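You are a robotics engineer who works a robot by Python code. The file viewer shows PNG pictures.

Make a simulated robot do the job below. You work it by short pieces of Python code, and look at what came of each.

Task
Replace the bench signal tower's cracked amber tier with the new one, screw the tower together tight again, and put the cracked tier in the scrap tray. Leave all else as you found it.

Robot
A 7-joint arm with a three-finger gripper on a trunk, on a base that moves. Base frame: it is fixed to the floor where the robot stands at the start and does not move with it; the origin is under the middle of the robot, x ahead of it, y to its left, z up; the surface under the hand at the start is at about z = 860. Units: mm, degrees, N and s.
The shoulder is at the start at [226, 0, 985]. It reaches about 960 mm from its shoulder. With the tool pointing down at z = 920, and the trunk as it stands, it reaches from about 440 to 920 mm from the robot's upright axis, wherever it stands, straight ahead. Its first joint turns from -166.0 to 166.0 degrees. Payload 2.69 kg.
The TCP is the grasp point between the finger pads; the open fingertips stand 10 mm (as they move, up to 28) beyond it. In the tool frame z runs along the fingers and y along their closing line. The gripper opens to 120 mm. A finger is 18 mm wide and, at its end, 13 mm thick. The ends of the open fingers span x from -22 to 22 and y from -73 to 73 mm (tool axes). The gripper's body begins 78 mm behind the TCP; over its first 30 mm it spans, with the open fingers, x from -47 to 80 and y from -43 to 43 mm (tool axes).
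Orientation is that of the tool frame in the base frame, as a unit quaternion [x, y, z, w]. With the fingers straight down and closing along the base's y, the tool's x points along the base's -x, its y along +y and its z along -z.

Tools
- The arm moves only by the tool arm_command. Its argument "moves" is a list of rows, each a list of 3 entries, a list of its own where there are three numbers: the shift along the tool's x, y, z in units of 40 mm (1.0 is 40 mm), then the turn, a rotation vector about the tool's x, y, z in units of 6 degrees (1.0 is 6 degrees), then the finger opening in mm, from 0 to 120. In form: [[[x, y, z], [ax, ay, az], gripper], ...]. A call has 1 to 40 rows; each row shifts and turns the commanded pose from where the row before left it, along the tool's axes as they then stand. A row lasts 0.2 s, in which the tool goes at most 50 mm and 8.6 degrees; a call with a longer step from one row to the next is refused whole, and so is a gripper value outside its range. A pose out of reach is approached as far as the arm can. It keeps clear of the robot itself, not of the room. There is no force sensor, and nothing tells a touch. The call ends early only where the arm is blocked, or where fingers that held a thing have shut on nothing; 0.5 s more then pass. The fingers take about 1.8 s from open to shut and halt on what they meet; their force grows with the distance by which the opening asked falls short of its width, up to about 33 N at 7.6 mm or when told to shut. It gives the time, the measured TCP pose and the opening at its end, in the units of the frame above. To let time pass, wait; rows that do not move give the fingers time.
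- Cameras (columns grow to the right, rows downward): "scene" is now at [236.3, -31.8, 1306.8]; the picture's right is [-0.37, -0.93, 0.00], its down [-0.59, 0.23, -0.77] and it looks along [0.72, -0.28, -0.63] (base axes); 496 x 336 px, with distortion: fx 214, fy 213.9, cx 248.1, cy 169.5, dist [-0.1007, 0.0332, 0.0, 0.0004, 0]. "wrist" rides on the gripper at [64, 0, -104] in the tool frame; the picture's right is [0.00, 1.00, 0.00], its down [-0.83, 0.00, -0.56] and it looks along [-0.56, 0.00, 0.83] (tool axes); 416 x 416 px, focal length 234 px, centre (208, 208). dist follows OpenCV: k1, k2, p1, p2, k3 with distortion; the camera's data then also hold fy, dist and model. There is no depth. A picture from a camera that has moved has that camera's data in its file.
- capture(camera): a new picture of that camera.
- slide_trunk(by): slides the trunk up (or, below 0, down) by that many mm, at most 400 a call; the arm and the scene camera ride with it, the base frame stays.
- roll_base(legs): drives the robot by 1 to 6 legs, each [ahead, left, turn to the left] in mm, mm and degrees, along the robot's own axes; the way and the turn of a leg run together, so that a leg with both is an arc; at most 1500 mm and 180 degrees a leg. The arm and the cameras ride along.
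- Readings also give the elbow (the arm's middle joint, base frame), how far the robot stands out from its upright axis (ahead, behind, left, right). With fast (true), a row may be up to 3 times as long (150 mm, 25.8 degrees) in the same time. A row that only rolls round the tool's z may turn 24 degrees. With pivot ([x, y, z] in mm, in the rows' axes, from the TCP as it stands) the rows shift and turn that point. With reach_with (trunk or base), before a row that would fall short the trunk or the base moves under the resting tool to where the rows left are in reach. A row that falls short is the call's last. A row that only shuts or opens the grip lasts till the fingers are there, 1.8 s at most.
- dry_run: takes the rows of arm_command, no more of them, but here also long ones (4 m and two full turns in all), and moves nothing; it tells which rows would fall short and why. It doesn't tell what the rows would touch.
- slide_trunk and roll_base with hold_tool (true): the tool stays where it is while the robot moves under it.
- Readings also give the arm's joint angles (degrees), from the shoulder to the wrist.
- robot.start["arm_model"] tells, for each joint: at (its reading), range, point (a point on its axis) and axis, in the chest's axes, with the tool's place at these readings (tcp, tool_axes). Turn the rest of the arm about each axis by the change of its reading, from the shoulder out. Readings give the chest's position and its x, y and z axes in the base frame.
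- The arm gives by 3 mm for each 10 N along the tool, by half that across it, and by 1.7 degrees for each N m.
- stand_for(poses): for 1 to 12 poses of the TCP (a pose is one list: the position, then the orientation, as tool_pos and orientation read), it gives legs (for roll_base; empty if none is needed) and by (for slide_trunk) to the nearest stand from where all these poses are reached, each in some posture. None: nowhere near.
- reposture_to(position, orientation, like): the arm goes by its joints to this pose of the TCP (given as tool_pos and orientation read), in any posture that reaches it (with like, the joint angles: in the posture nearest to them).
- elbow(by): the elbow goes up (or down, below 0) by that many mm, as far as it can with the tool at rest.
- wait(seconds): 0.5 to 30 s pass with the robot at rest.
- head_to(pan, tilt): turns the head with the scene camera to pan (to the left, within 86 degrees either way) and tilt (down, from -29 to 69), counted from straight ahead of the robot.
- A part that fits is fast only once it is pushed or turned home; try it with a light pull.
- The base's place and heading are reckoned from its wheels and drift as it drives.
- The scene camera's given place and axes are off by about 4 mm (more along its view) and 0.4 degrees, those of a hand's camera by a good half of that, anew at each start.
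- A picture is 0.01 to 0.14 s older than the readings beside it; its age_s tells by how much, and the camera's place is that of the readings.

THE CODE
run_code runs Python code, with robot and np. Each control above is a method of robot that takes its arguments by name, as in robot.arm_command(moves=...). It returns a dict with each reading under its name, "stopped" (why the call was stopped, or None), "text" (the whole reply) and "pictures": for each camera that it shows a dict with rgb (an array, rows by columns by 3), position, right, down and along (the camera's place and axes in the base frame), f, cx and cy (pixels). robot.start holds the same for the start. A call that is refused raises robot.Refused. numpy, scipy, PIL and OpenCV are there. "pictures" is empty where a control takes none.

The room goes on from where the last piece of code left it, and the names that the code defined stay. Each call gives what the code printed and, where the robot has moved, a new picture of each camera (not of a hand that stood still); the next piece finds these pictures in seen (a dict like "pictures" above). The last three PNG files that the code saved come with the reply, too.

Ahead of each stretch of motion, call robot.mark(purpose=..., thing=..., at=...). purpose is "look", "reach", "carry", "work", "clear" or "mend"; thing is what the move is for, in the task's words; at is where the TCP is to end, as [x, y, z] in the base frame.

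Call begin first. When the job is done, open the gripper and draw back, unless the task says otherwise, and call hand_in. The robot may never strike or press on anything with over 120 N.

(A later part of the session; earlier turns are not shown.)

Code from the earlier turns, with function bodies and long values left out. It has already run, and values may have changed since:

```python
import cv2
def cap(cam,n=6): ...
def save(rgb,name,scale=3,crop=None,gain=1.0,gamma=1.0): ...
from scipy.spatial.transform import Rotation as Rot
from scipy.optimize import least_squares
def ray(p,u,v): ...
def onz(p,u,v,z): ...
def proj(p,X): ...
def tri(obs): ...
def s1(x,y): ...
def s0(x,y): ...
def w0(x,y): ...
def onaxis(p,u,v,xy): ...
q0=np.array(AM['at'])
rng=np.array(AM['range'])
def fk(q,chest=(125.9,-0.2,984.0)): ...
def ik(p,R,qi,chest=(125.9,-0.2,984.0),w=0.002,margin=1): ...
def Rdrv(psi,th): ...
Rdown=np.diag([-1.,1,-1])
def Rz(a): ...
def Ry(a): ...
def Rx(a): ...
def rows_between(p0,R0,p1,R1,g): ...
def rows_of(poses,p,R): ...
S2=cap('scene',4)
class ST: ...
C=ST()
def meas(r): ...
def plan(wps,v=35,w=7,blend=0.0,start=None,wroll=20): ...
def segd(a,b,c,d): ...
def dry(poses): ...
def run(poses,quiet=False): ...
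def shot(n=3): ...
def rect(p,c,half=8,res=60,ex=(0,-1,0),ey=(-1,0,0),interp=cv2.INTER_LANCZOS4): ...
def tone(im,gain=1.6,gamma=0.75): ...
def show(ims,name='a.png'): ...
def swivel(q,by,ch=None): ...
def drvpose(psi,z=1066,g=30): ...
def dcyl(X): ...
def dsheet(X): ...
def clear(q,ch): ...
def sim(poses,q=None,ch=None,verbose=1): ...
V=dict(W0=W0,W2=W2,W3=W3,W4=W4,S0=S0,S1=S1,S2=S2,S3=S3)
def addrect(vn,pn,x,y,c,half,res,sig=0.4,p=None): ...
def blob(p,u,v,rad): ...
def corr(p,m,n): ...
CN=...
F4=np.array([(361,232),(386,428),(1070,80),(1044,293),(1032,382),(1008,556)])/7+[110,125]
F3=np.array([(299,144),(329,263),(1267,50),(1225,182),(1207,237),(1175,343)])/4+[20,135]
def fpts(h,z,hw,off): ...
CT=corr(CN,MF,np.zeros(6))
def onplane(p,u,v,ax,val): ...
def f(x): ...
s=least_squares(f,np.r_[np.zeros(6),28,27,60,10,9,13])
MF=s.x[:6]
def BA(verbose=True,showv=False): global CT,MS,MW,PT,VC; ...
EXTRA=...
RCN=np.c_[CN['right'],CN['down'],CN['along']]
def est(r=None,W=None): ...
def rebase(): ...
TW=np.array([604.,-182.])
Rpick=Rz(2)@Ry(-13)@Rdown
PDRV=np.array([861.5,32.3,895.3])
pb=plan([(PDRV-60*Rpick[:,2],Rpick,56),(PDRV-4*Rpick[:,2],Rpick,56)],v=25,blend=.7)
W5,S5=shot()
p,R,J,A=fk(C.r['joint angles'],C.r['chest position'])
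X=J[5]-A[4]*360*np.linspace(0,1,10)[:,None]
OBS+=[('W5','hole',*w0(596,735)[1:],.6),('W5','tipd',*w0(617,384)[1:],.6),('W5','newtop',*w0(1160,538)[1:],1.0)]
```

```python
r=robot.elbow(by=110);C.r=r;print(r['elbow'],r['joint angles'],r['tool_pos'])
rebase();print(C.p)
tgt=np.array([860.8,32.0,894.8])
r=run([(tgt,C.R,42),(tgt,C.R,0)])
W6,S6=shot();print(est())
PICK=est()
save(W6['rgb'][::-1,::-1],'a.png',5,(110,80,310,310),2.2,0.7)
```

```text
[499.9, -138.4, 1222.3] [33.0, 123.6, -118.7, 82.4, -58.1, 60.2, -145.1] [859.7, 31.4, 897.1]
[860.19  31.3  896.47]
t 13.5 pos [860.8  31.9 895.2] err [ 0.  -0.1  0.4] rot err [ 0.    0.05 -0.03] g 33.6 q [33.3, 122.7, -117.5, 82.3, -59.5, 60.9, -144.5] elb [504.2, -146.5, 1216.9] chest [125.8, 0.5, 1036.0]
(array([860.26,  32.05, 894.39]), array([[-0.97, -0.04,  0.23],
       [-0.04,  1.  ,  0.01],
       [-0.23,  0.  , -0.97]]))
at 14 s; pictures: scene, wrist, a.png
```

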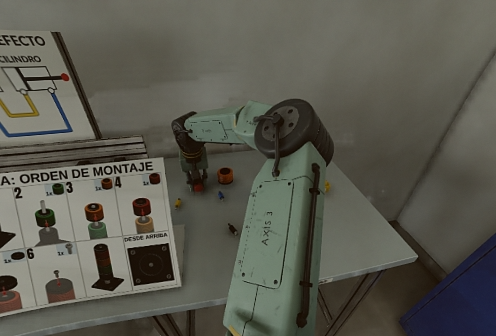

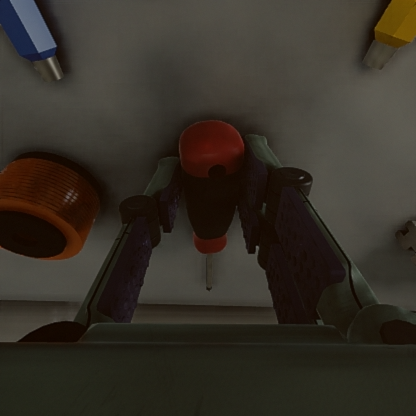

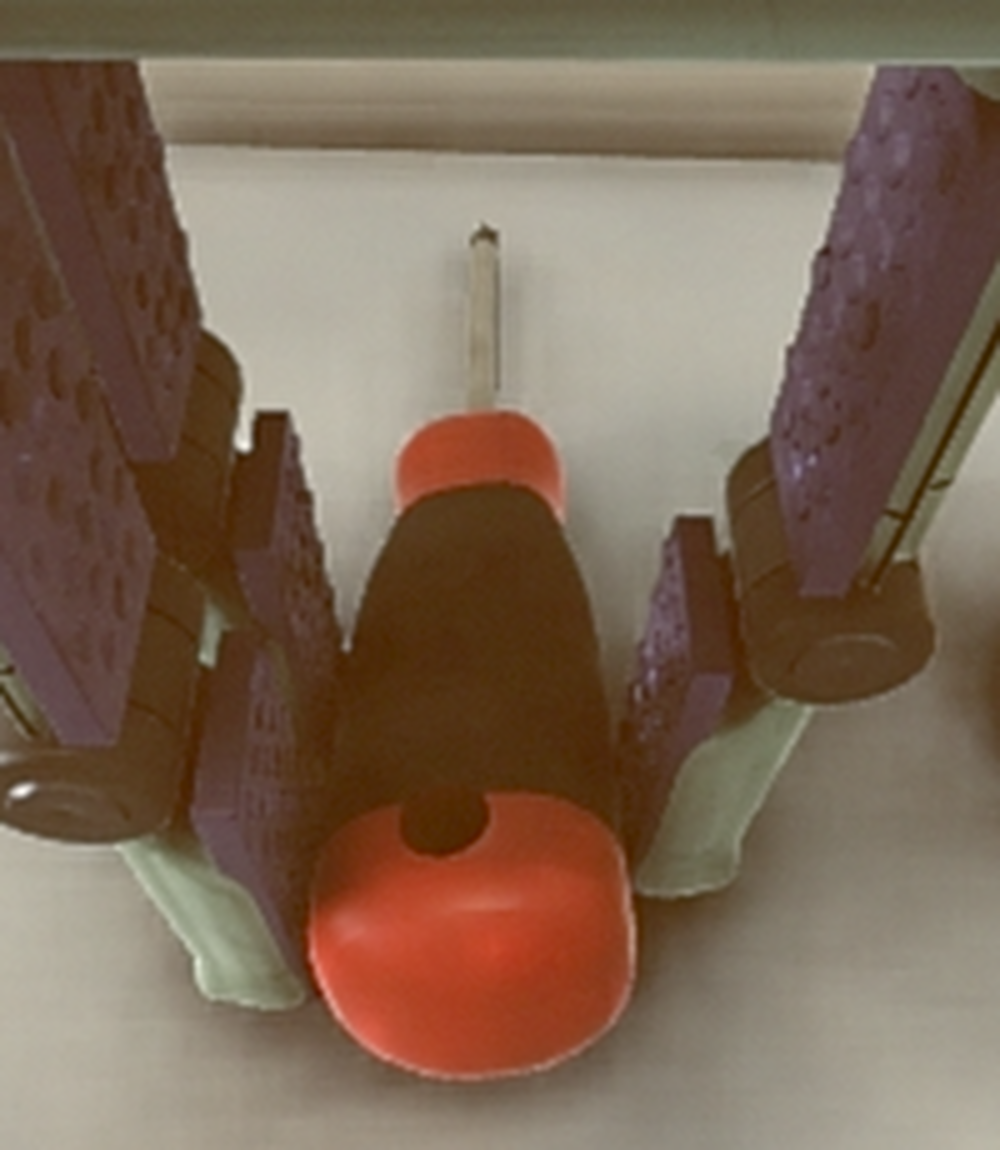

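```python
PICK=(np.array([860.5,32.0,894.7]),PICK[1])
pp,RR=PICK
tipT=RR.T@(np.array([1037.3,38.8,866.5])-pp);hT=RR.T@(np.array([849.4,32.0,875.5])-pp)
dT=(tipT-hT)/np.linalg.norm(tipT-hT);print(tipT,hT,dT,np.degrees(np.arccos(dT[2])),proj(CT,tipT),416-np.array([110+484/5,80+225/5]))
def Rd(psi):
    th=np.degrees(np.arctan2(-dT[0],dT[2]));R=Rdrv(psi,th)
    a=R@dT;ax=np.cross(a,[0,0,-1.]);return Rot.from_rotvec(ax).as_matrix()@R
def dpose(psi,z,xy=None,g=0):
    R=Rd(psi);xy=TW if xy is None else xy;return (np.array([xy[0],xy[1],z])-R@tipT,R,g)
def tiltroll(R0,R1,t,sign=1):
    ax=np.cross(R0[:,2],R1[:,2]);an=np.arctan2(np.linalg.norm(ax),R0[:,2]@R1[:,2]);ax/=np.linalg.norm(ax)
    Rm=Rot.from_rotvec(ax*an).as_matrix()@R0;M=Rm.T@R1;ro=np.degrees(np.arctan2(M[1,0],M[0,0]))
    if ro*sign<0: ro+=360*sign
    t=(t,t) if np.isscalar(t) else t
    return Rot.from_rotvec(ax*an*t[0]).as_matrix()@R0@Rz(ro*t[1])
def carry_wps(ps0,z=1085):
    e=dpose(ps0,z);R0=PICK[1]
    return [(PICK[0]+[-8,0,70],R0,0),([815,-10,1090],tiltroll(R0,e[1],.3),0),([750,-90,1210],tiltroll(R0,e[1],.65),0),(e[0]+[25,12,20],tiltroll(R0,e[1],.97),0),e]
for ps0 in (-10,-20,-30):
    pc=plan(carry_wps(ps0),blend=1,w=7.5);q=sim(pc,verbose=4 if ps0==-10 else 0)
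    print(len(pc),'tip clear',min(dcyl((p+R@tipT)[None])[0] for p,R,g in pc))
    print(dry(pc))
    ps=pc[::-1][::2][::-1]+[dpose(a,1061) for a in range(ps0,121,10)]
    print(len(pc[::2]),robot.dry_run(moves=rows_of(ps,C.p,C.R))['text'])
sim([dpose(a,1061) for a in range(-30,121,10)],q)
```

```text
[-165.98   -0.17   67.46] [15.14  0.34 16.2 ] [-0.96 -0.    0.27] 74.19775767440841 [209.75 290.61] [209.2 291. ]
0 [859.  32. 911.] [  34.  124. -116.   82.  -58.   62. -145.] e0.0 elb [ 499. -145. 1223.] tow 99 sheet 81
4 [ 841.   19. 1003.] [  45.  124.  -98.   87.  -66.   70. -124.] e0.0 elb [ 464. -187. 1234.] tow 123 sheet 79
8 [ 822.   -2. 1065.] [ 54. 124. -84.  94. -76.  72. -91.] e0.0 elb [ 427. -220. 1240.] tow 149 sheet 53
12 [ 798.  -31. 1121.] [ 65. 124. -74. 101. -80.  72. -61.] e0.0 elb [ 381. -250. 1246.] tow 168 sheet 72
16 [ 770.  -65. 1172.] [ 76. 124. -64. 108. -84.  68. -33.] e0.0 elb [ 326. -273. 1250.] tow 161 sheet 121
20 [ 732.  -99. 1219.] [ 87. 122. -55. 114. -88.  68.  -4.] e0.0 elb [ 271. -291. 1245.] tow 167 sheet 170
24 [ 667. -135. 1253.] [ 99. 114. -43. 123. -90.  66.  22.] e0.0 elb [ 199. -318. 1206.] tow 176 sheet 218
28 [ 596. -173. 1268.] [109. 104. -34. 131. -93.  67.  47.] e0.0 elb [ 131. -329. 1151.] tow 185 sheet 268
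29 [ 585. -178. 1263.] [111. 102. -33. 133. -93.  67.  50.] e0.0 elb [ 120. -330. 1138.] tow 182 sheet 268
   min clear [99.29 53.32] max err 0.0
30 tip clear 21.0
every row is in reach
15 would fall short: row 28, 29 (row 28: joint 6 at its end (1 is at the shoulder); short by 3.0 mm and 10.0 degrees; no clear posture reaches the last pose from here; it does with the base 0.0 mm ahead and -200.0 to the left; it does with the tool turned by [26.0, 15.0, 0.0] degrees about the base axes; with reach_with the robot looks for a place from which the rows are in reach)
30 [ 586. -175. 1263.] [ 103.  104.  -32.  135. -103.   82.   61.] e0.0 elb [ 169. -338. 1150.] tow 182 sheet 260
   min clear [99.35 53.27] max err 0.0
31 tip clear 21.0
every row is in reach
16 would fall short: row 30, 31 (row 30: joint 6 at its end (1 is at the shoulder); short by 3.0 mm and 10.0 degrees; no clear posture reaches the last pose from here; it does with the base 0.0 mm ahead and -200.0 to the left; it does with the tool turned by [26.0, 15.0, 0.0] degrees about the base axes; with reach_with the robot looks for a place from which the rows are in reach)
31 [ 587. -172. 1263.] [  94.  107.  -33.  135. -109.   97.   70.] e0.0 elb [ 220. -335. 1170.] tow 182 sheet 245
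   min clear [99.4  54.36] max err 0.0
32 tip clear 21.0
every row is in reach
16 would fall short: row 31, 32 (row 31: joint 6 at its end (1 is at the shoulder); short by 4.0 mm and 10.0 degrees; no clear posture reaches the last pose from here; it does with the base 0.0 mm ahead and -200.0 to the left; it does with the tool turned by [26.0, 15.0, 0.0] degrees about the base axes; with reach_with the robot looks for a place from which the rows are in reach)
0 [ 587. -172. 1239.] [  95.  105.  -35.  139. -111.   97.   72.] e0.0 elb [ 217. -340. 1158.] tow 159 sheet 233
1 [ 586. -175. 1239.] [  96.   97.  -31.  139. -108.   90.   60.] e0.0 elb [ 208. -353. 1108.] tow 159 sheet 249
2 [ 585. -178. 1239.] [  96.   89.  -29.  137. -103.   84.   48.] e0.0 elb [ 207. -360. 1062.] tow 159 sheet 264
3 [ 584. -182. 1239.] [ 94.  83. -27. 133. -96.  81.  36.] e0.0 elb [ 214. -361. 1024.] tow 159 sheet 268
4 [ 585. -185. 1239.] [ 92.  78. -25. 129. -88.  79.  23.] e0.0 elb [ 228. -359.  995.] tow 159 sheet 268
5 [ 585. -188. 1239.] [ 89.  75. -23. 123. -80.  80.  12.] e0.0 elb [ 247. -356.  976.] tow 159 sheet 268
6 [ 587. -192. 1239.] [ 85.  74. -22. 117. -73.  83.   2.] e0.0 elb [ 268. -352.  966.] tow 159 sheet 268
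7 [ 589. -194. 1239.] [ 82.  73. -21. 110. -66.  87.  -7.] e0.0 elb [ 290. -348.  964.] tow 159 sheet 268
8 [ 591. -197. 1239.] [ 78.  74. -20. 102. -60.  92. -14.] e0.0 elb [ 314. -344.  967.] tow 159 sheet 267
9 [ 594. -199. 1239.] [ 74.  75. -20.  94. -54.  98. -21.] e0.0 elb [ 338. -338.  976.] tow 159 sheet 265
10 [ 597. -200. 1239.] [ 70.  77. -19.  86. -49. 104. -26.] e0.0 elb [ 362. -331.  988.] tow 159 sheet 263
11 [ 600. -201. 1239.] [ 67.  80. -23.  78. -42. 109. -33.] e0.0 elb [ 376. -327. 1008.] tow 159 sheet 262
12 [ 604. -202. 1239.] [ 65.  84. -27.  70. -35. 115. -39.] e0.0 elb [ 392. -321. 1030.] tow 145 sheet 262
13 [ 607. -201. 1239.] [ 78. 107. -71.  62.   0. 115. -70.] e2.2 elb [ 331. -326. 1150.] tow 158 sheet 268
14 [ 610. -201. 1239.] [ 76. 104. -68.  66.   0. 115. -70.] e36.6 elb [ 343. -328. 1134.] tow 143 sheet 268
15 [ 614. -199. 1239.] [ 73. 100. -65.  69.   0. 115. -68.] e70.5 elb [ 357. -327. 1114.] tow 132 sheet 268
   min clear [132.18 233.2 ] max err 70.5
at 14 s; pictures: scene, wrist
```

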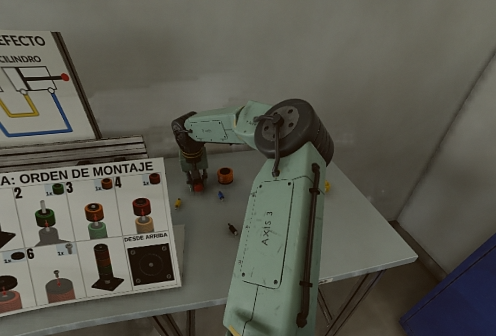

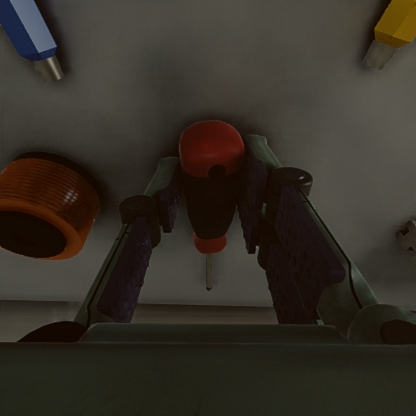

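```python
TW=PT['head'][:2].copy()
pc=plan(carry_wps(-16,1079),blend=1,w=7.5)
robot.mark(purpose="carry",thing="screwdriver",at=list(pc[-1][0]))
r=run(pc)
W7,S7=shot(6);print(est())
save(W7['rgb'][::-1,::-1],'a.png',5,(110,80,310,310),1.8,0.7)
save(W7['rgb'][::-1,::-1],'b.png',14,(170,85,245,160),1.8,0.7)
u,v=proj(S7,[*TW,1080]).astype(int)
save(S7['rgb'],'c.png',10,(u-45,v-60,u+45,v+40),1.4,0.7)
```

```text
!! clock: 15.5
tool_pos: [826.7, 3.8, 1052.8]
orientation: [0.318, 0.922, 0.06, 0.213]
grip_width: 0.0
joint angles: [50.0, 114.9, -79.1, 92.4, -83.8, 82.3, -95.4]
elbow: [459.1, -224.6, 1190.8]
joints allow a turn about the tool's z of: [270.0, -70.0]
trunk travel left (down, up): [-612.0, 1.0]
robot x, y, heading: [-1.1, 4.1, -0.1]
stands out: [860.0, 306.0, 306.0, 306.0]
chest position: [125.6, 0.5, 1036.3]
chest axes: [[1.0, 0.0, 0.0002], [0.0, 1.0, 0.0], [-0.0002, 0.0, 1.0]]
head pan, tilt: [-11.9, 35.1]
stopped in row 9: the held thing left the tool; the commanded pose is now the measured one
(array([ 827.4 ,    3.85, 1051.81]), array([[-0.71,  0.56,  0.43],
       [ 0.61,  0.79, -0.02],
       [-0.35,  0.25, -0.9 ]]))
at 17 s; pictures: scene, wrist, a.png, b.png, c.png
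```

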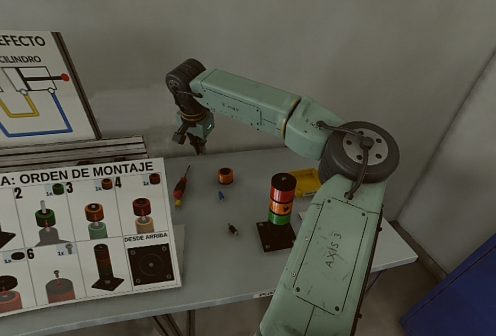

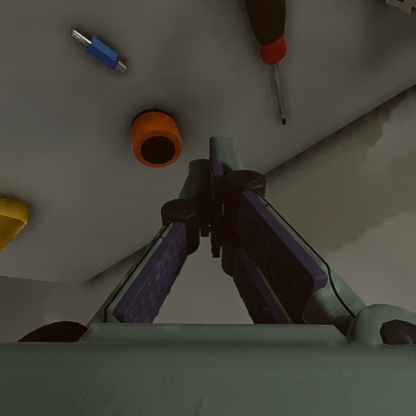

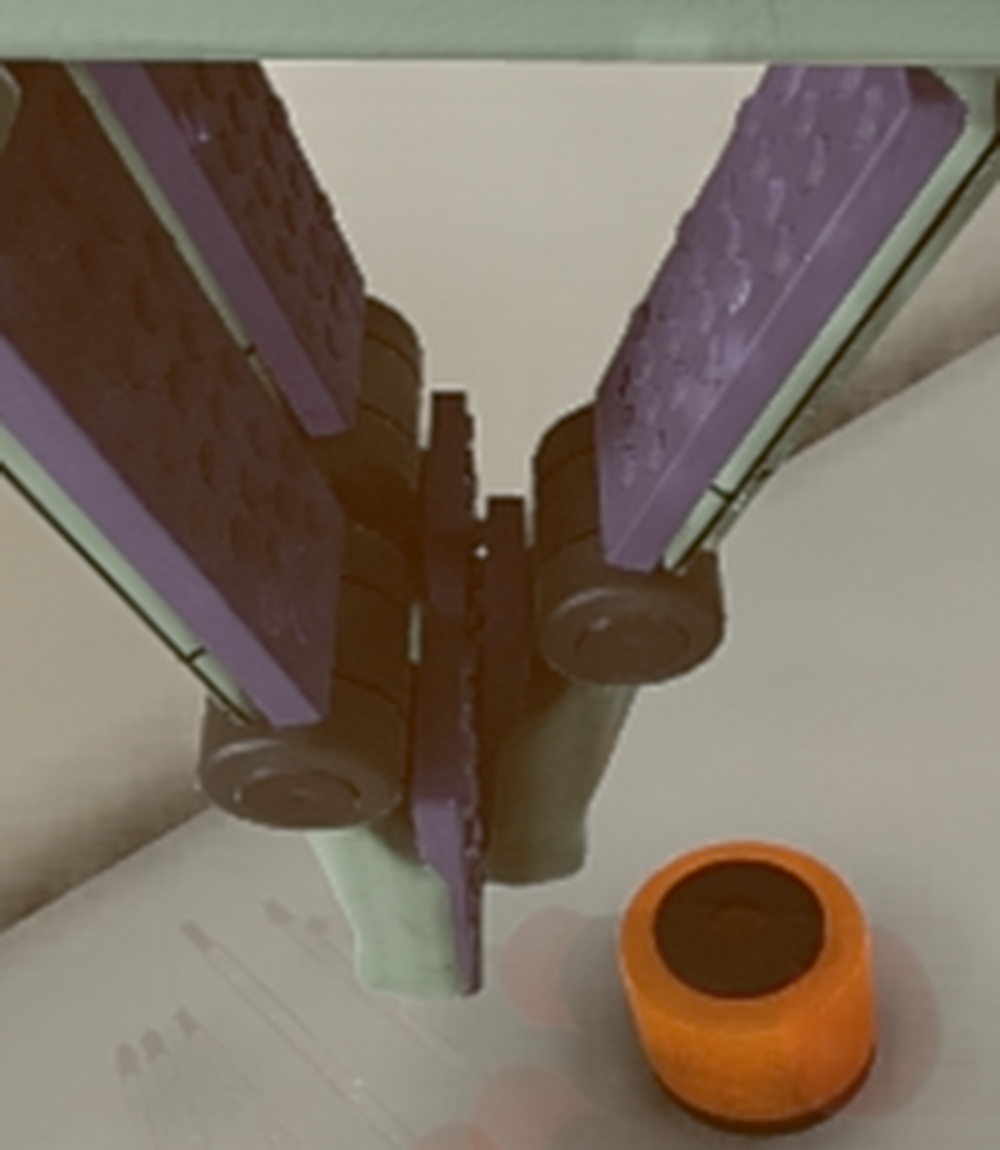

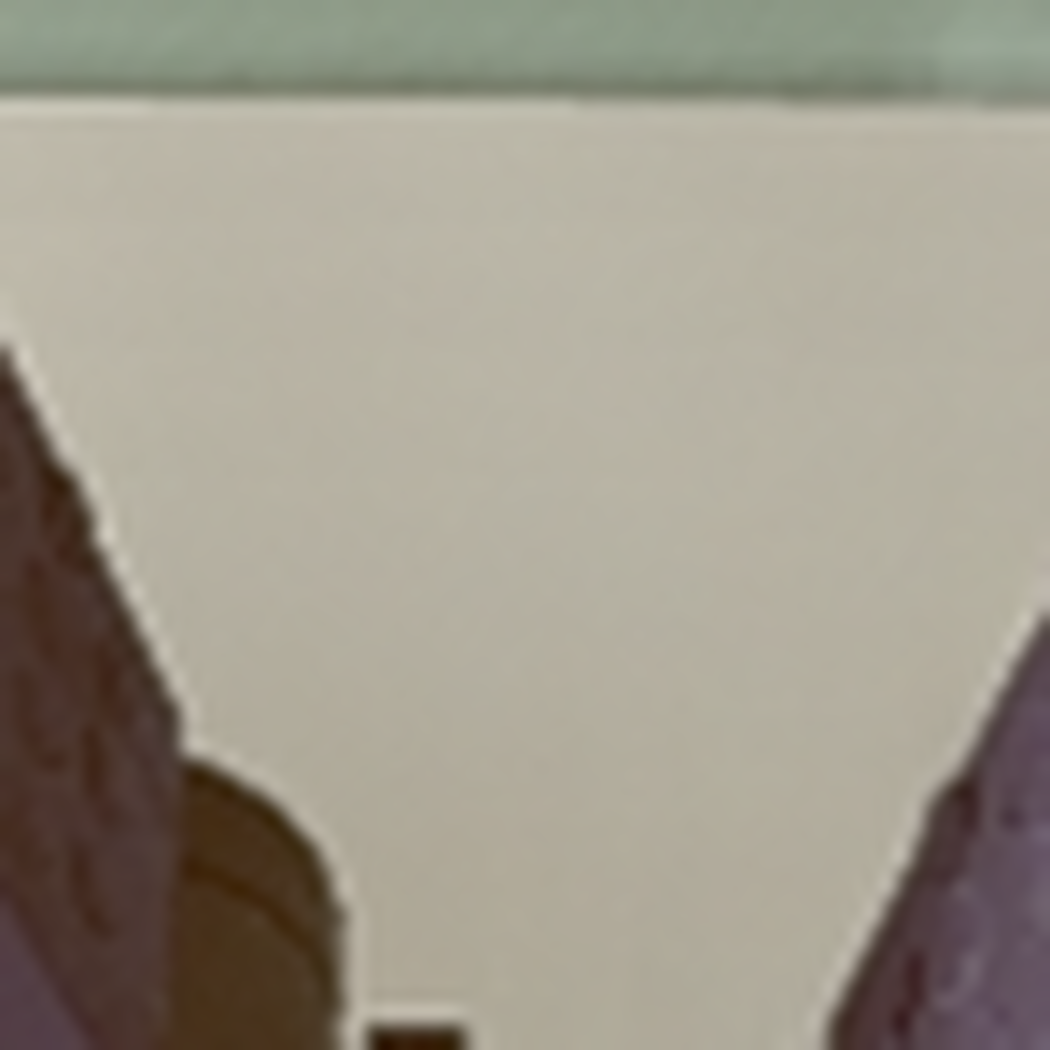

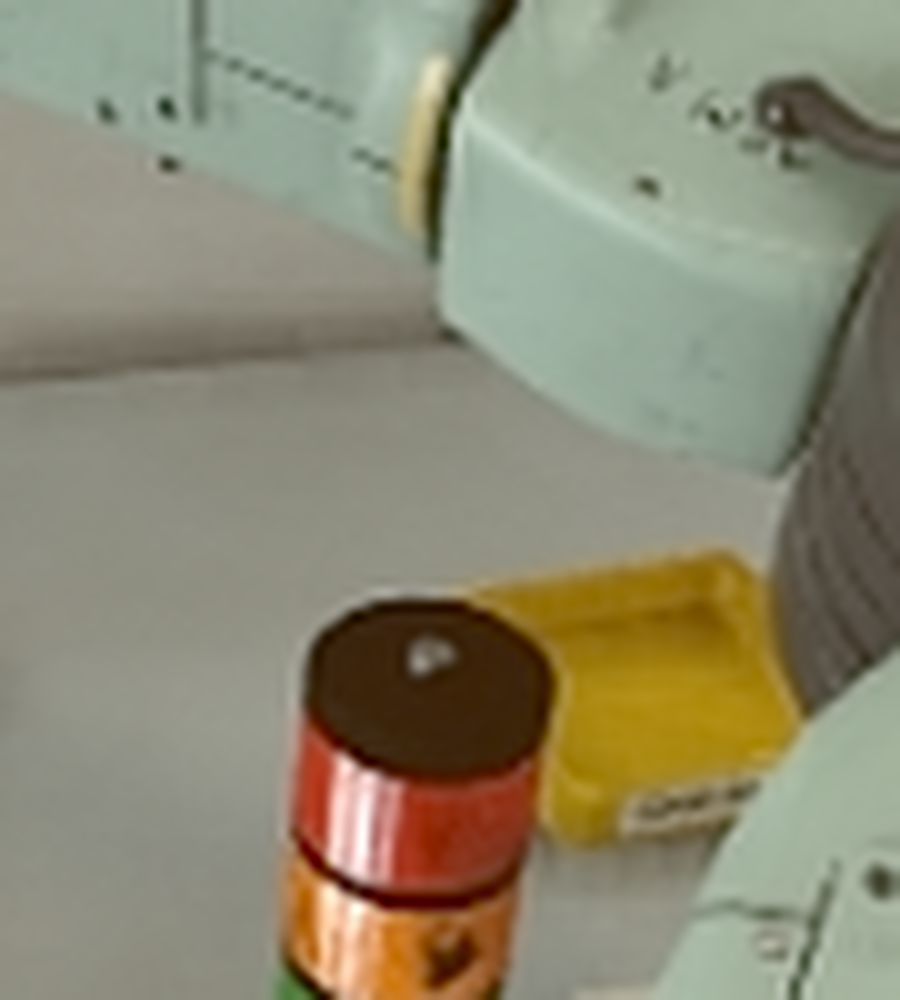

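```python
rebase();C.g=0
W8,S8=shot(4);print(W8['sd'],S8['sd'])
def cw(W): return corr(W,MW,np.zeros(6))
def cs(S): return corr(S,MS,np.zeros(6))
show([tone(rect(cw(W8),(890,50,872),(160,170),2.4),2.4,.7),tone(rect(VC['W4'],(890,50,872),(160,170),2.4),2.4,.7)],'a.png')
save(np.hstack([S8['rgb'][150:230,160:245],S2['rgb'][150:230,160:245]]),'b.png',9,None,1.4,.7)
save(W8['rgb'],'c.png',3,None,2.2,.7)
```

```text
2.569017565653526 0.6169573139572261
at 17 s; pictures: a.png, b.png, c.png
```

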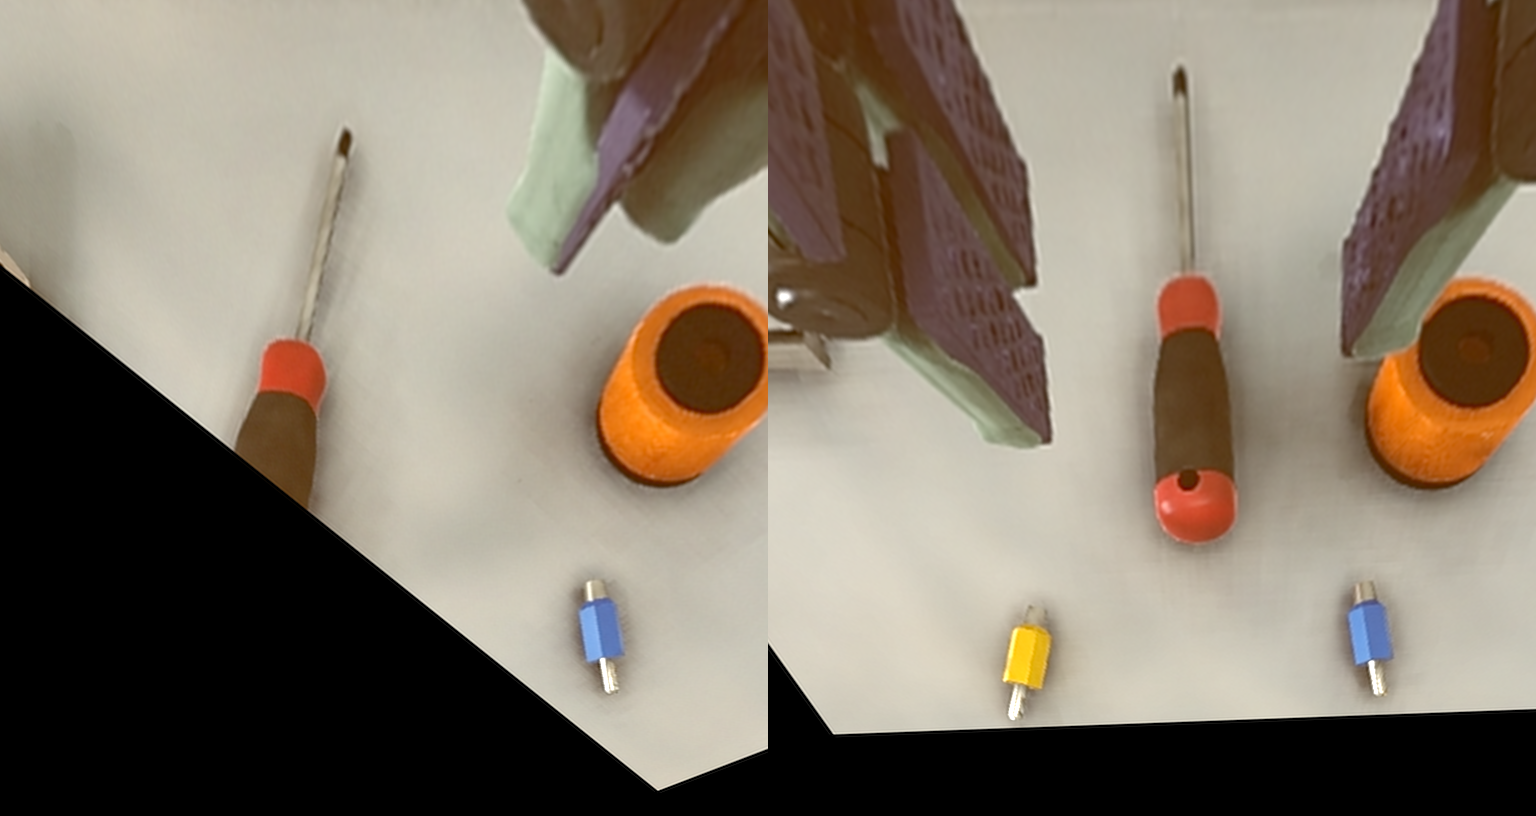

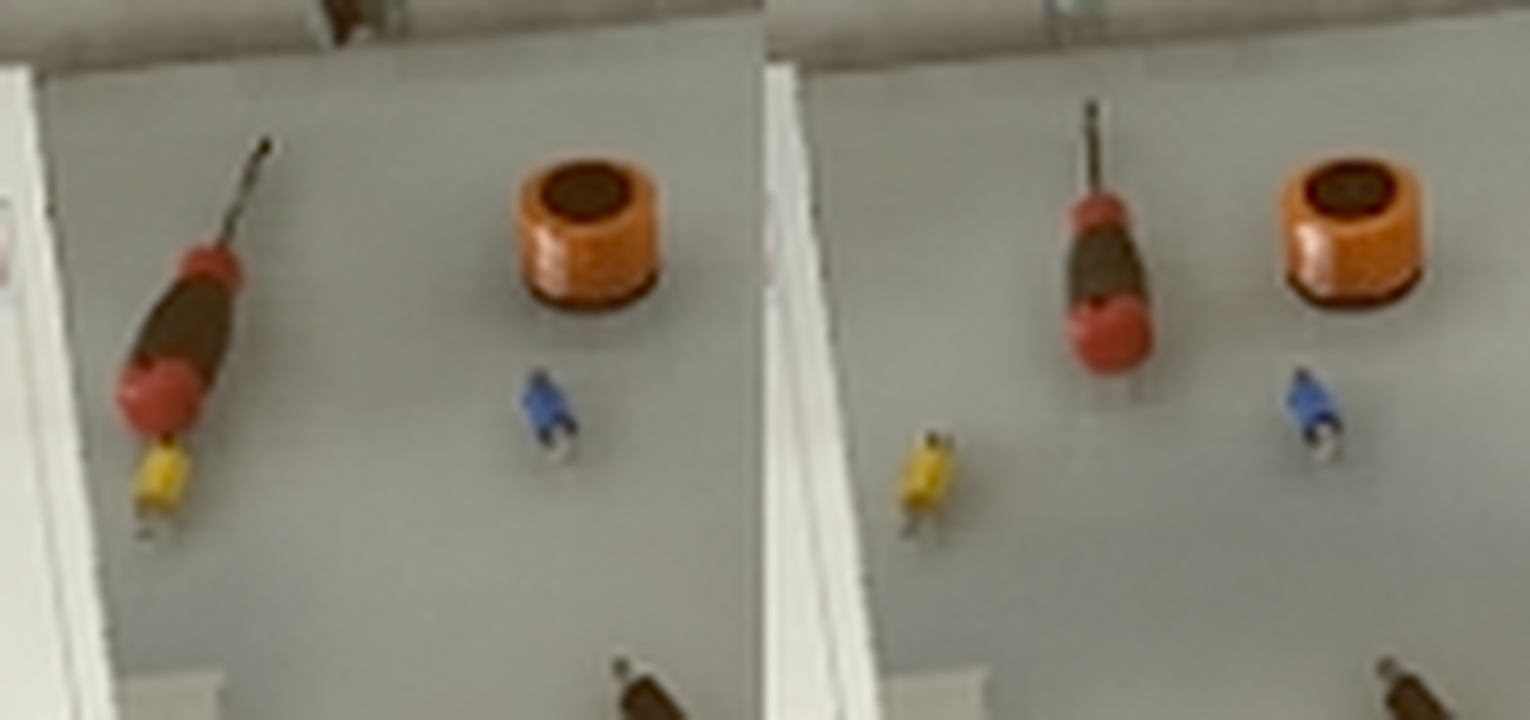

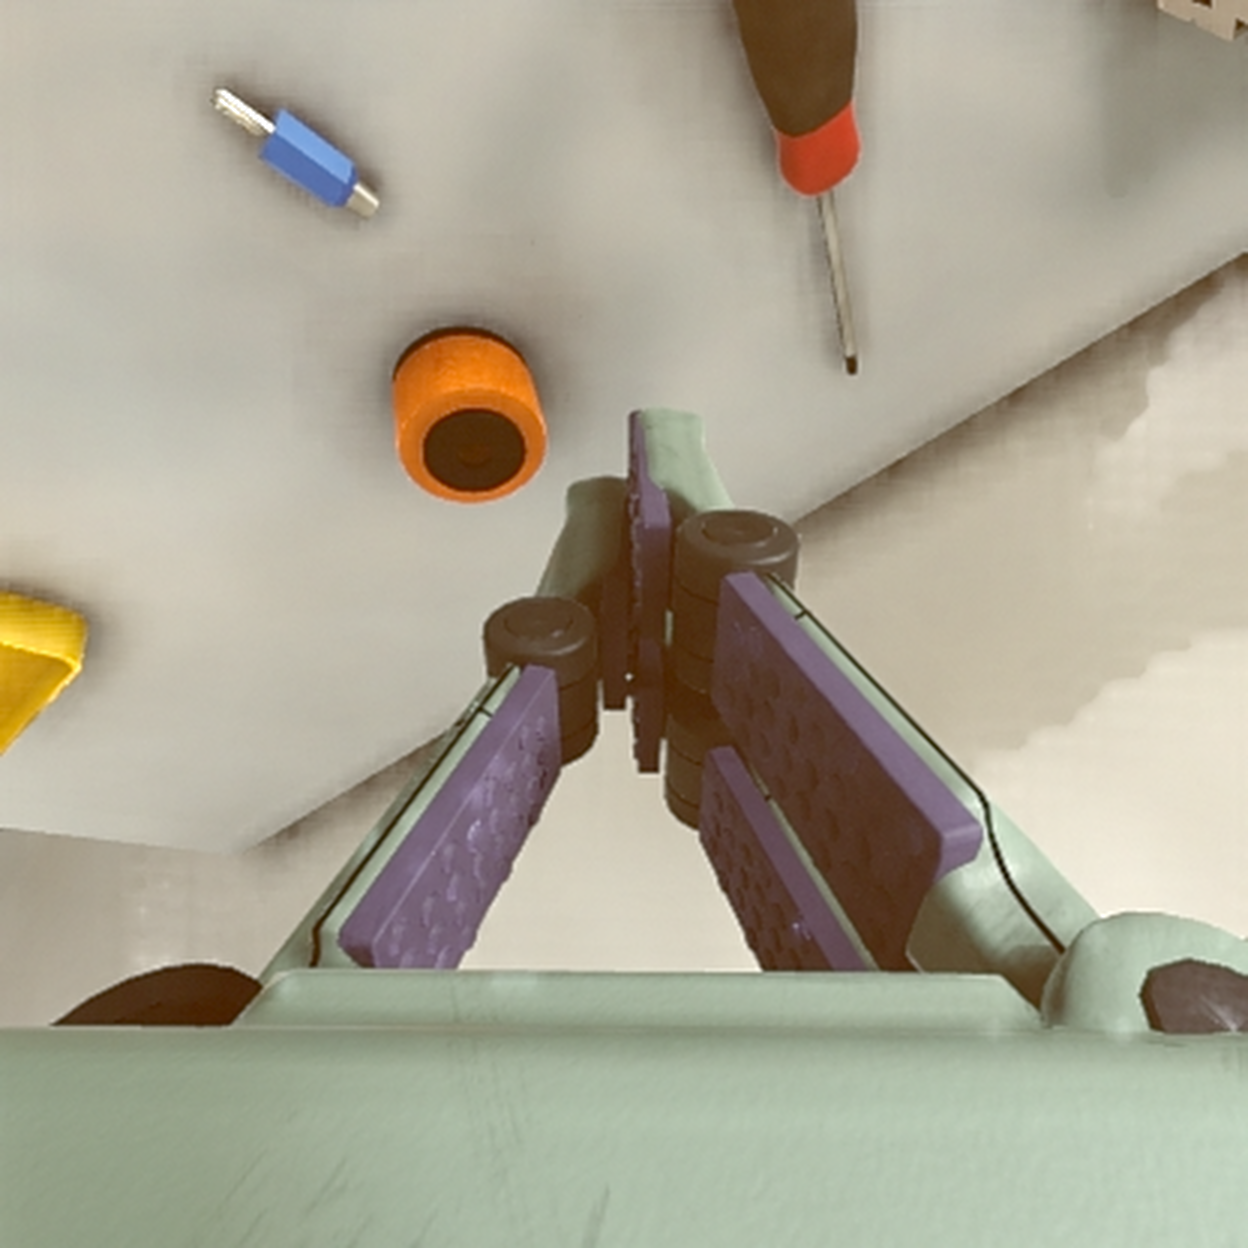

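```python
G=W8['rgb']+(W7['rgb']-W8['rgb'])*4
save(cv2.GaussianBlur(G,(0,0),0.8),'a.png',4,(90,0,340,220),2.2,.7)
save(np.hstack([W5['rgb'][::-1,::-1][150:310,140:275],W6['rgb'][::-1,::-1][150:310,140:275]]),'b.png',6,None,3.5,.6)
def f6(x,y): return 416-(110+x/5),416-(80+y/5)
for n,(x,y),xx in [('s base',(690,675),9),('s tip',(635,890),9),('p base',(235,812),22),('p tip',(313,1000),22),('far base',(288,412),-22)]: print(n,onplane(CT,*f6(x,y),0,xx))
o,rr=ray(cw(W8),*f6(860,1020));print(o,o+rr*240,o+rr*270)
print(W5['sd'],W6['sd'])
```

```text
s base [  9.   -17.81 -20.01]
s tip [  9.   -18.41  26.78]
p base [ 22.    17.87 -21.2 ]
p tip [22.   17.59 25.82]
far base [-22.    18.37 -18.79]
[ 741.27   42.63 1121.06] [841.05 -56.87 926.78] [853.52 -69.31 902.49]
0.6629725593860462 2.789103262857215
at 17 s; pictures: a.png, b.png
```

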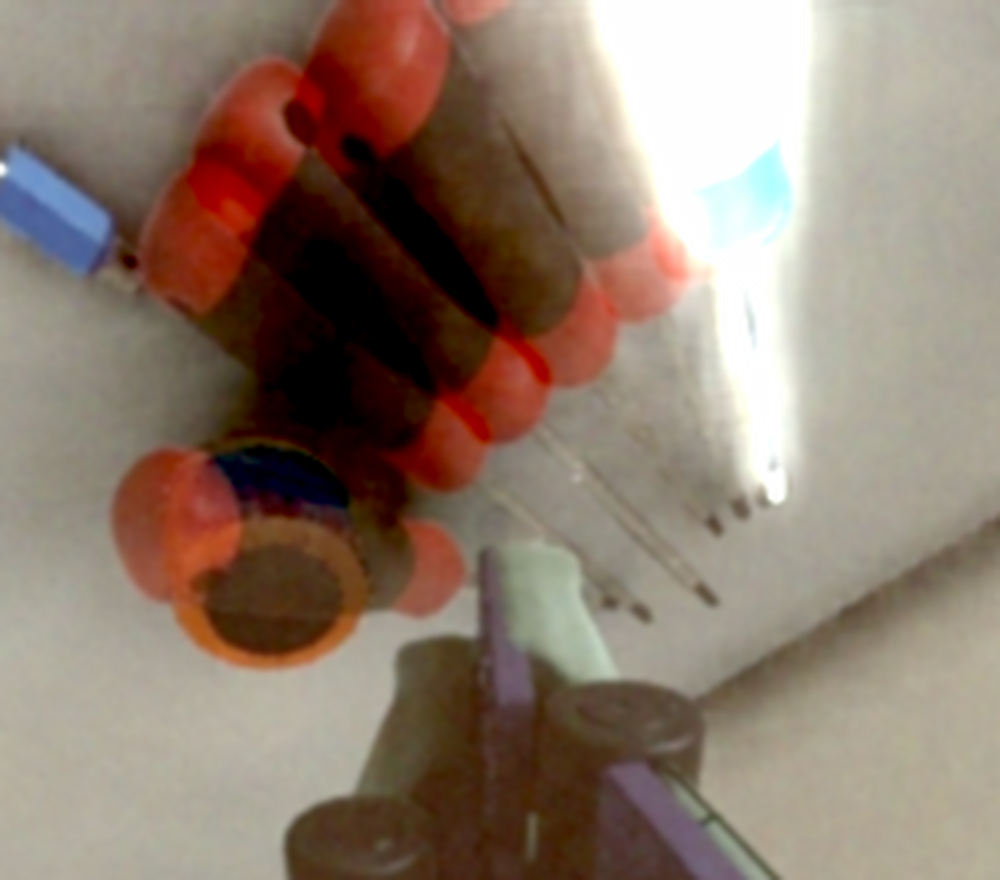

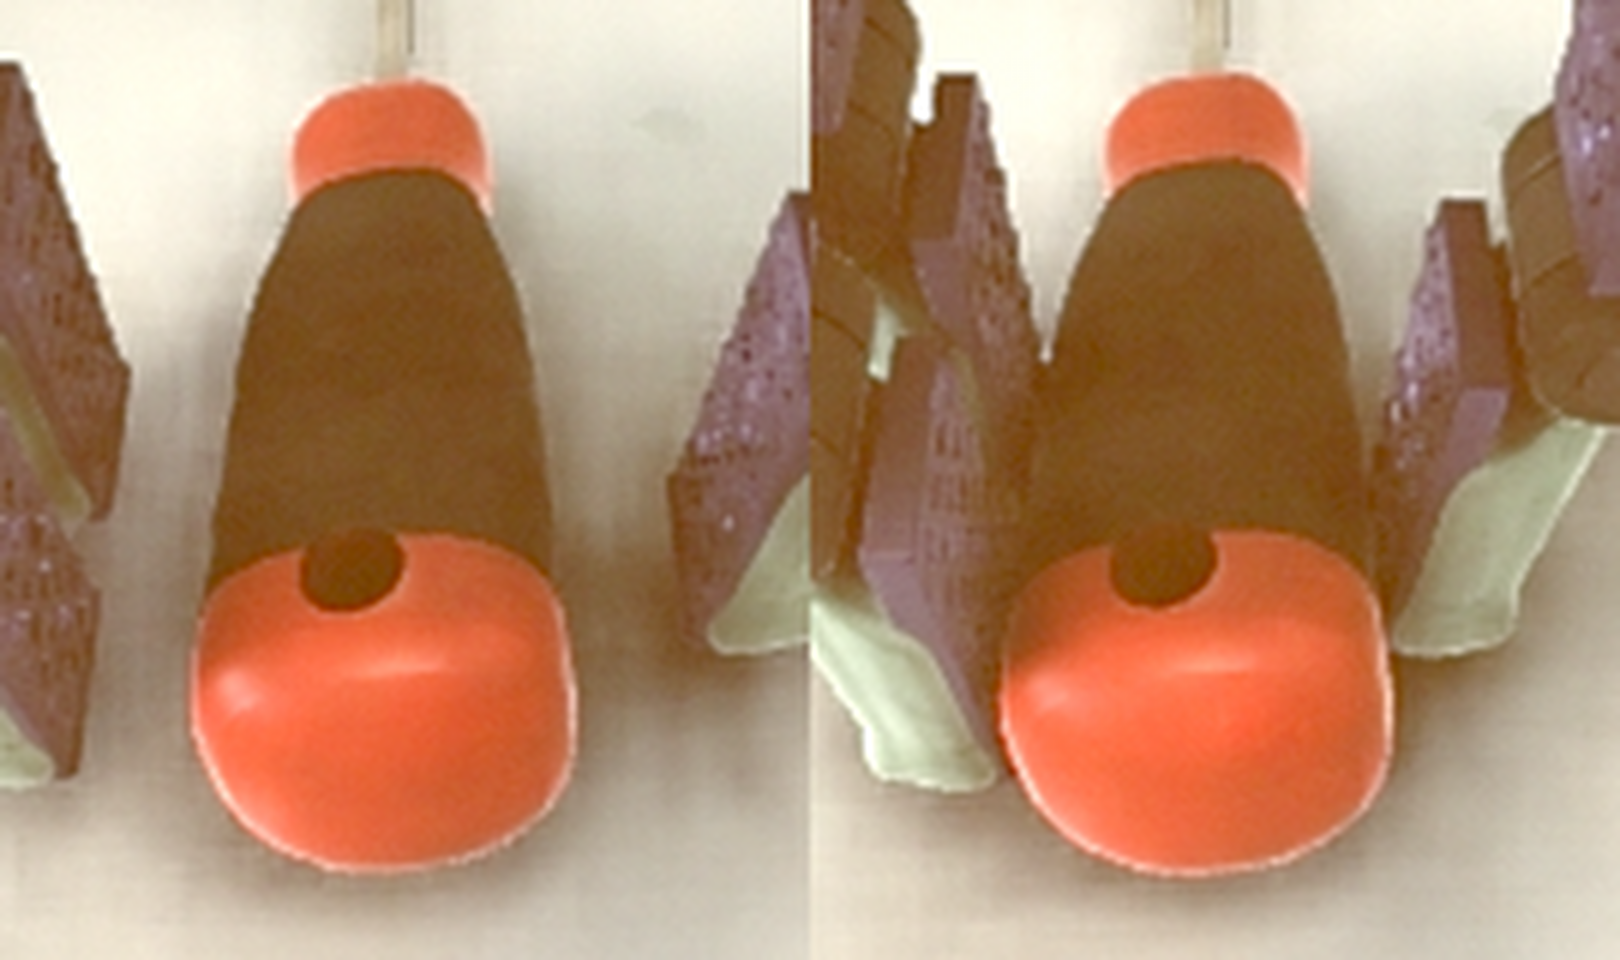

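```python
print('knob',*tri([(VC['W4'],*w0(67,628)[1:]),(VC['W0'],*w0(414,372)[1:]),(VC['W2'],272.5,272)]))
print('rig corner',onz(VC['W4'],*w0(254,764)[1:],861),onz(VC['W4'],*w0(245,737)[1:],875))
ps=[robot.capture(camera='wrist')['pictures']['wrist']['rgb'].astype(float) for i in range(5)];print([round(p.mean(),2) for p in ps],np.std(ps,0).mean())
W8['rgb']=np.mean(ps,0)
def s8(x,y): return (cs(S8),160+x/9,150+y/9)
def s2(x,y): return (cs(S8),160+(x-765)/9,150+y/9)
print('butt new',onz(*s8(160,398),876),'old',onz(*s2(1110,335),876))
print('tip',onz(cw(W8),851/3,364/3,866.8),onz(*s8(265,146),866.8),'old',onz(*s2(1091,105),866.8))
print('shaft root',onz(cw(W8),824/3,196/3,871),'mid',onz(cw(W8),796/3,10/3,875))
# handle profile from W4
a=np.array([849.4,32.0,875.5]);b=np.array([1037.3,38.8,866.5]);e=(b-a)/np.linalg.norm(b-a);ex=np.cross(e,[0,0,1]);ex/=np.linalg.norm(ex)
im=rect(VC['W4'],a+e*35,(25,60),8,ex,-e);im2=rect(VC['W5'],a+e*35,(25,60),8,ex,-e)
for I in (im,im2):
    g=I[...,1];o=[]
    for sx in range(-10,90,5):
        row=g[int((60-(sx-35))*8)];bg=(row[:30].mean()+row[-30:].mean())/2;fg=np.median(row[150:250]);w=np.where(row<(bg+fg)/2)[0]
        o.append((sx,round((w[-1]-w[0]+1)/8,1)))
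    print(o)
show([tone(im,3,.7),tone(im2,3,.7)])
```

```text
knob [885.66 201.22 966.13] [array([-0. ,  0.6]), array([0.3, 0.1]), array([-0.2, -0.4])]
rig corner [914.67 191.16 861.  ] [918.15 191.85 875.  ]
[np.float64(58.31), np.float64(63.34), np.float64(68.21), np.float64(65.2), np.float64(65.82)] 3.386120723083557
butt new [823.64 103.34 876.  ] old [847.53  32.4  876.  ]
tip [1004.46   66.74  866.8 ] [1004.99   66.8   866.8 ] old [1034.54   38.42  866.8 ]
shaft root [919.7   83.79 871.  ] mid [860.53  95.91 875.  ]
[(-10, np.float64(28.1)), (-5, np.float64(31.2)), (0, np.float64(37.0)), (5, np.float64(32.9)), (10, np.float64(32.2)), (15, np.float64(33.2)), (20, np.float64(36.2)), (25, np.float64(36.8)), (30, np.float64(37.1)), (35, np.float64(36.4)), (40, np.float64(36.6)), (45, np.float64(34.5)), (50, np.float64(33.5)), (55, np.float64(31.9)), (60, np.float64(27.9)), (65, np.float64(28.2)), (70, np.float64(28.0)), (75, np.float64(27.5)), (80, np.float64(25.6)), (85, np.float64(25.5))]
[(-10, np.float64(26.8)), (-5, np.float64(32.1)), (0, np.float64(50.0)), (5, np.float64(42.6)), (10, np.float64(41.8)), (15, np.float64(32.8)), (20, np.float64(33.9)), (25, np.float64(33.4)), (30, np.float64(33.5)), (35, np.float64(33.4)), (40, np.float64(33.1)), (45, np.float64(32.6)), (50, np.float64(32.2)), (55, np.float64(31.1)), (60, np.float64(29.6)), (65, np.float64(28.9)), (70, np.float64(26.8)), (75, np.float64(23.2)), (80, np.float64(24.8)), (85, np.float64(25.8))]
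at 17 s; pictures: a.png
```

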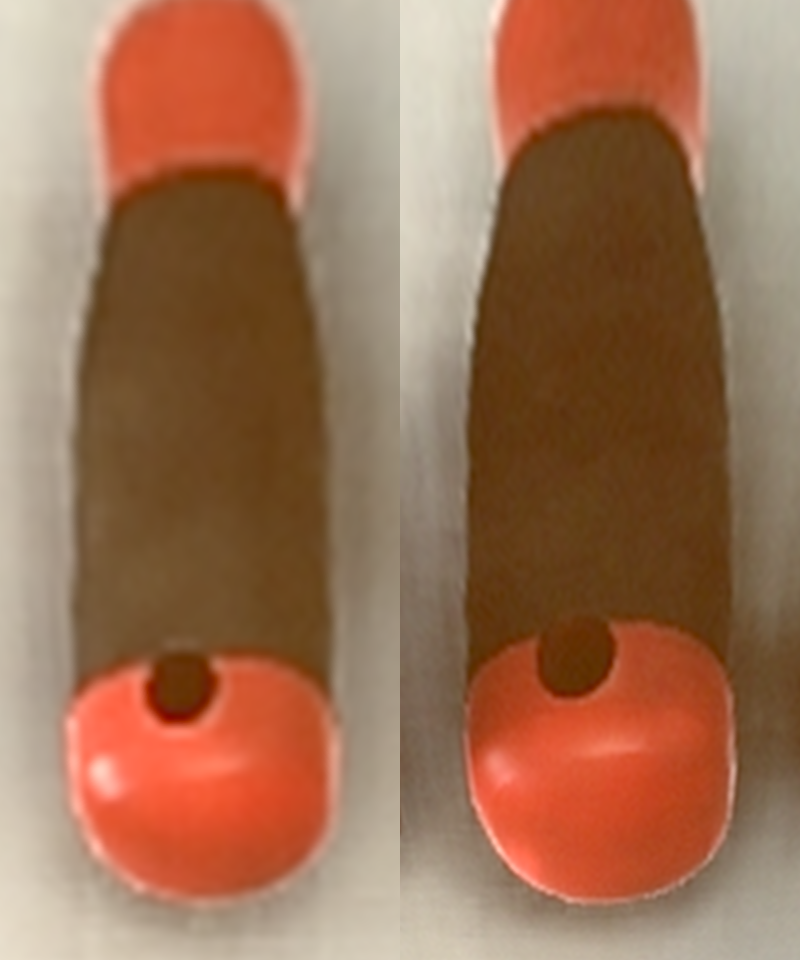

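```python
def sim(poses,q=None,ch=None,verbose=1,k=0.12):
    q=np.array(C.r['joint angles']) if q is None else q;ch=np.array(C.r['chest position']) if ch is None else ch
    m=[1e9,1e9];em=0
    for i,(p,R,g) in enumerate(poses):
        a,b,J,A=fk(q,ch);n=np.linalg.svd(np.vstack([np.cross(A,a-J).T,A.T*300]))[2][-1]
        q,e=ik(p,R,q+k*n*(n@(q0-q)),ch,margin=0.0);J=fk(q,ch)[2];c=clear(q,ch);m=np.minimum(m,c);em=max(em,e)
        if (verbose and i%verbose==0) or i==len(poses)-1: print(i,np.round(p,0),q.round(0),'e%.1f'%e,'elb',J[3].round(0),'tow %.0f sheet %.0f'%c)
    print('   min clear',m,'max err %.1f'%em)
    return q
print('check');sim(pb,np.array([45.2,123.9,-91.8,87.0,-66.0,78.7,-139.7]),verbose=0);sim(pc[:8],np.array([33.3,122.7,-117.5,82.3,-59.5,60.9,-144.5]),verbose=0)
Rp2=Rz(-11.5)@Ry(-4)@Rdown;PD2=np.array([851.8,97.4,890.2])
pa=plan([([838,70,1020],Rz(-18)@Ry(-8)@Rdown,56),(PD2+[-4,0,70],Rp2,56)],blend=.7)
q=sim(pa);print(dry(pa))
pb2=plan([(PD2,Rp2,56)],start=pa[-1],v=25)
sim(pb2,q,verbose=0);sim(pb2,swivel(q,60),verbose=0)
```

```text
check
6 [861.  32. 899.] [  39.  105.  -93.   82.  -84.   79. -138.] e0.0 elb [ 520. -189. 1126.] tow 3 sheet 89
   min clear [ 2.7 61.5] max err 0.0
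7 [ 828.    5. 1046.] [ 51. 123. -88.  92. -75.  73. -99.] e0.0 elb [ 441. -211. 1236.] tow 139 sheet 56
   min clear [85.48 56.29] max err 0.0
0 [ 829.   12. 1048.] [ 48. 114. -80.  90. -83.  84. -99.] e0.0 elb [ 470. -217. 1190.] tow 87 sheet 56
1 [ 831.   29. 1040.] [  43.  114.  -81.   85.  -81.   88. -104.] e0.0 elb [ 488. -198. 1185.] tow 70 sheet 60
2 [ 834.   45. 1032.] [  38.  113.  -82.   80.  -80.   92. -110.] e0.0 elb [ 506. -177. 1180.] tow 55 sheet 65
3 [ 837.   61. 1022.] [  34.  112.  -84.   75.  -79.   95. -116.] e0.0 elb [ 522. -155. 1173.] tow 43 sheet 73
4 [ 841.   76. 1003.] [  30.  110.  -85.   72.  -79.   96. -120.] e0.0 elb [ 536. -138. 1162.] tow 31 sheet 83
5 [845.  90. 975.] [  27.  107.  -87.   70.  -79.   96. -123.] e0.0 elb [ 547. -126. 1145.] tow 16 sheet 71
6 [848.  97. 960.] [  26.  106.  -87.   69.  -79.   96. -125.] e0.0 elb [ 552. -121. 1136.] tow 8 sheet 65
   min clear [ 8.23 56.49] max err 0.0
every row is in reach
3 [852.  97. 890.] [  27.  100.  -90.   72.  -83.   91. -124.] e0.0 elb [ 557. -129. 1100.] tow -25 sheet 62
   min clear [-25.03  60.86] max err 0.0
3 [852.  97. 890.] [  26.  107. -100.   72.  -74.   84. -125.] e0.0 elb [ 551. -122. 1138.] tow 10 sheet 58
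   min clear [ 9.85 57.01] max err 0.0
at 17 s; pictures: scene, wrist
```

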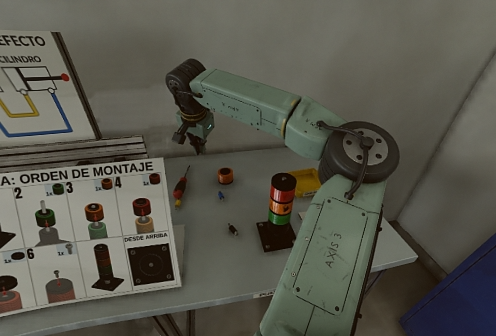

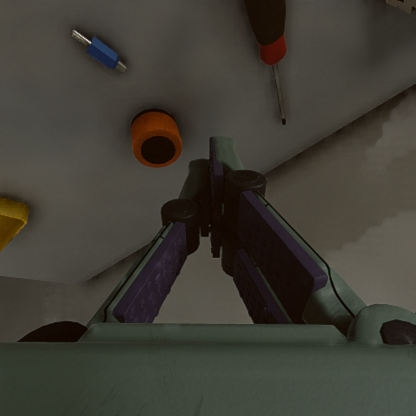

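```python
def swang(q):
    J=fk(q)[2];a=J[5]-J[1];a/=np.linalg.norm(a);e=J[3]-J[1];e-=a*(a@e);up=np.array([0,0,1.])-a*a[2];up/=np.linalg.norm(up)
    return np.degrees(np.arctan2(np.cross(a,up)@e,up@e))
def nul(q):
    a,b,J,A=fk(q);n=np.linalg.svd(np.vstack([np.cross(A,a-J).T,A.T*300]))[2][-1];return n*np.sign(n[1])
Q=[q0,[71.6,112.4,-56.9,100.8,-58.7,115,-137],[43.3,108.2,-75.9,87,-83,93.9,-135.5],[45.2,123.9,-91.8,87,-66,78.7,-139.7],[38.8,104.9,-93.6,82.3,-83.1,78.6,-138.3],[33,123.6,-118.7,82.4,-58.1,60.2,-145.1],[33.3,122.7,-117.5,82.3,-59.5,60.9,-144.5],[50,114.9,-79.1,92.4,-83.8,82.3,-95.4]]
for q in Q:
    q=np.array(q,float);n=nul(q);print('%.1f'%swang(q),n,'%.1f %.1f %.1f'%(n@(q0-q),n@(rng.mean(1)-q),n[:4]@(q0-q)[:4]))
for k in (0,.12): print(swang(sim(pc[:8],np.array(Q[6]),verbose=0,k=k)),swang(sim(pb,np.array(Q[3]),verbose=0,k=k)))
```

```text
82.6 [ 0.44  0.48 -0.28 -0.    0.33 -0.44 -0.45] 0.0 -67.6 0.0
92.1 [ 0.35  0.5  -0.36 -0.    0.35 -0.51 -0.34] -7.0 -55.1 -2.7
87.1 [ 0.13  0.48 -0.48 -0.    0.52 -0.49 -0.06] 4.2 0.8 -2.7
64.1 [-0.02  0.47 -0.51  0.    0.54 -0.43 -0.2 ] -31.0 -48.8 -20.2
77.4 [-0.03  0.46 -0.53 -0.    0.54 -0.46 -0.06] -12.4 -10.9 -13.7
47.7 [-0.23  0.35 -0.58  0.    0.57 -0.34 -0.24] -62.3 -75.3 -42.5
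49.0 [-0.22  0.35 -0.57  0.    0.57 -0.34 -0.23] -60.0 -72.1 -41.1
78.3 [ 0.11  0.51 -0.45 -0.    0.51 -0.52 -0.06] -4.6 -5.5 -7.3
7 [ 828.    5. 1046.] [ 51. 124. -88.  92. -74.  72. -99.] e0.0 elb [ 439. -210. 1239.] tow 142 sheet 56
   min clear [99.12 56.29] max err 0.0
6 [861.  32. 899.] [  37.  113. -103.   82.  -74.   71. -140.] e0.0 elb [ 513. -176. 1167.] tow 40 sheet 86
   min clear [40.12 61.5 ] max err 0.0
65.05053064676875 65.85049496442116
7 [ 828.    5. 1046.] [ 51. 123. -88.  92. -75.  73. -99.] e0.0 elb [ 441. -211. 1236.] tow 139 sheet 56
   min clear [85.48 56.29] max err 0.0
6 [861.  32. 899.] [  39.  105.  -93.   82.  -84.   79. -138.] e0.0 elb [ 520. -189. 1126.] tow 3 sheet 89
   min clear [ 2.7 61.5] max err 0.0
65.89980738526847 77.84716938431687
at 17 s; pictures: none, as the robot has not moved
```

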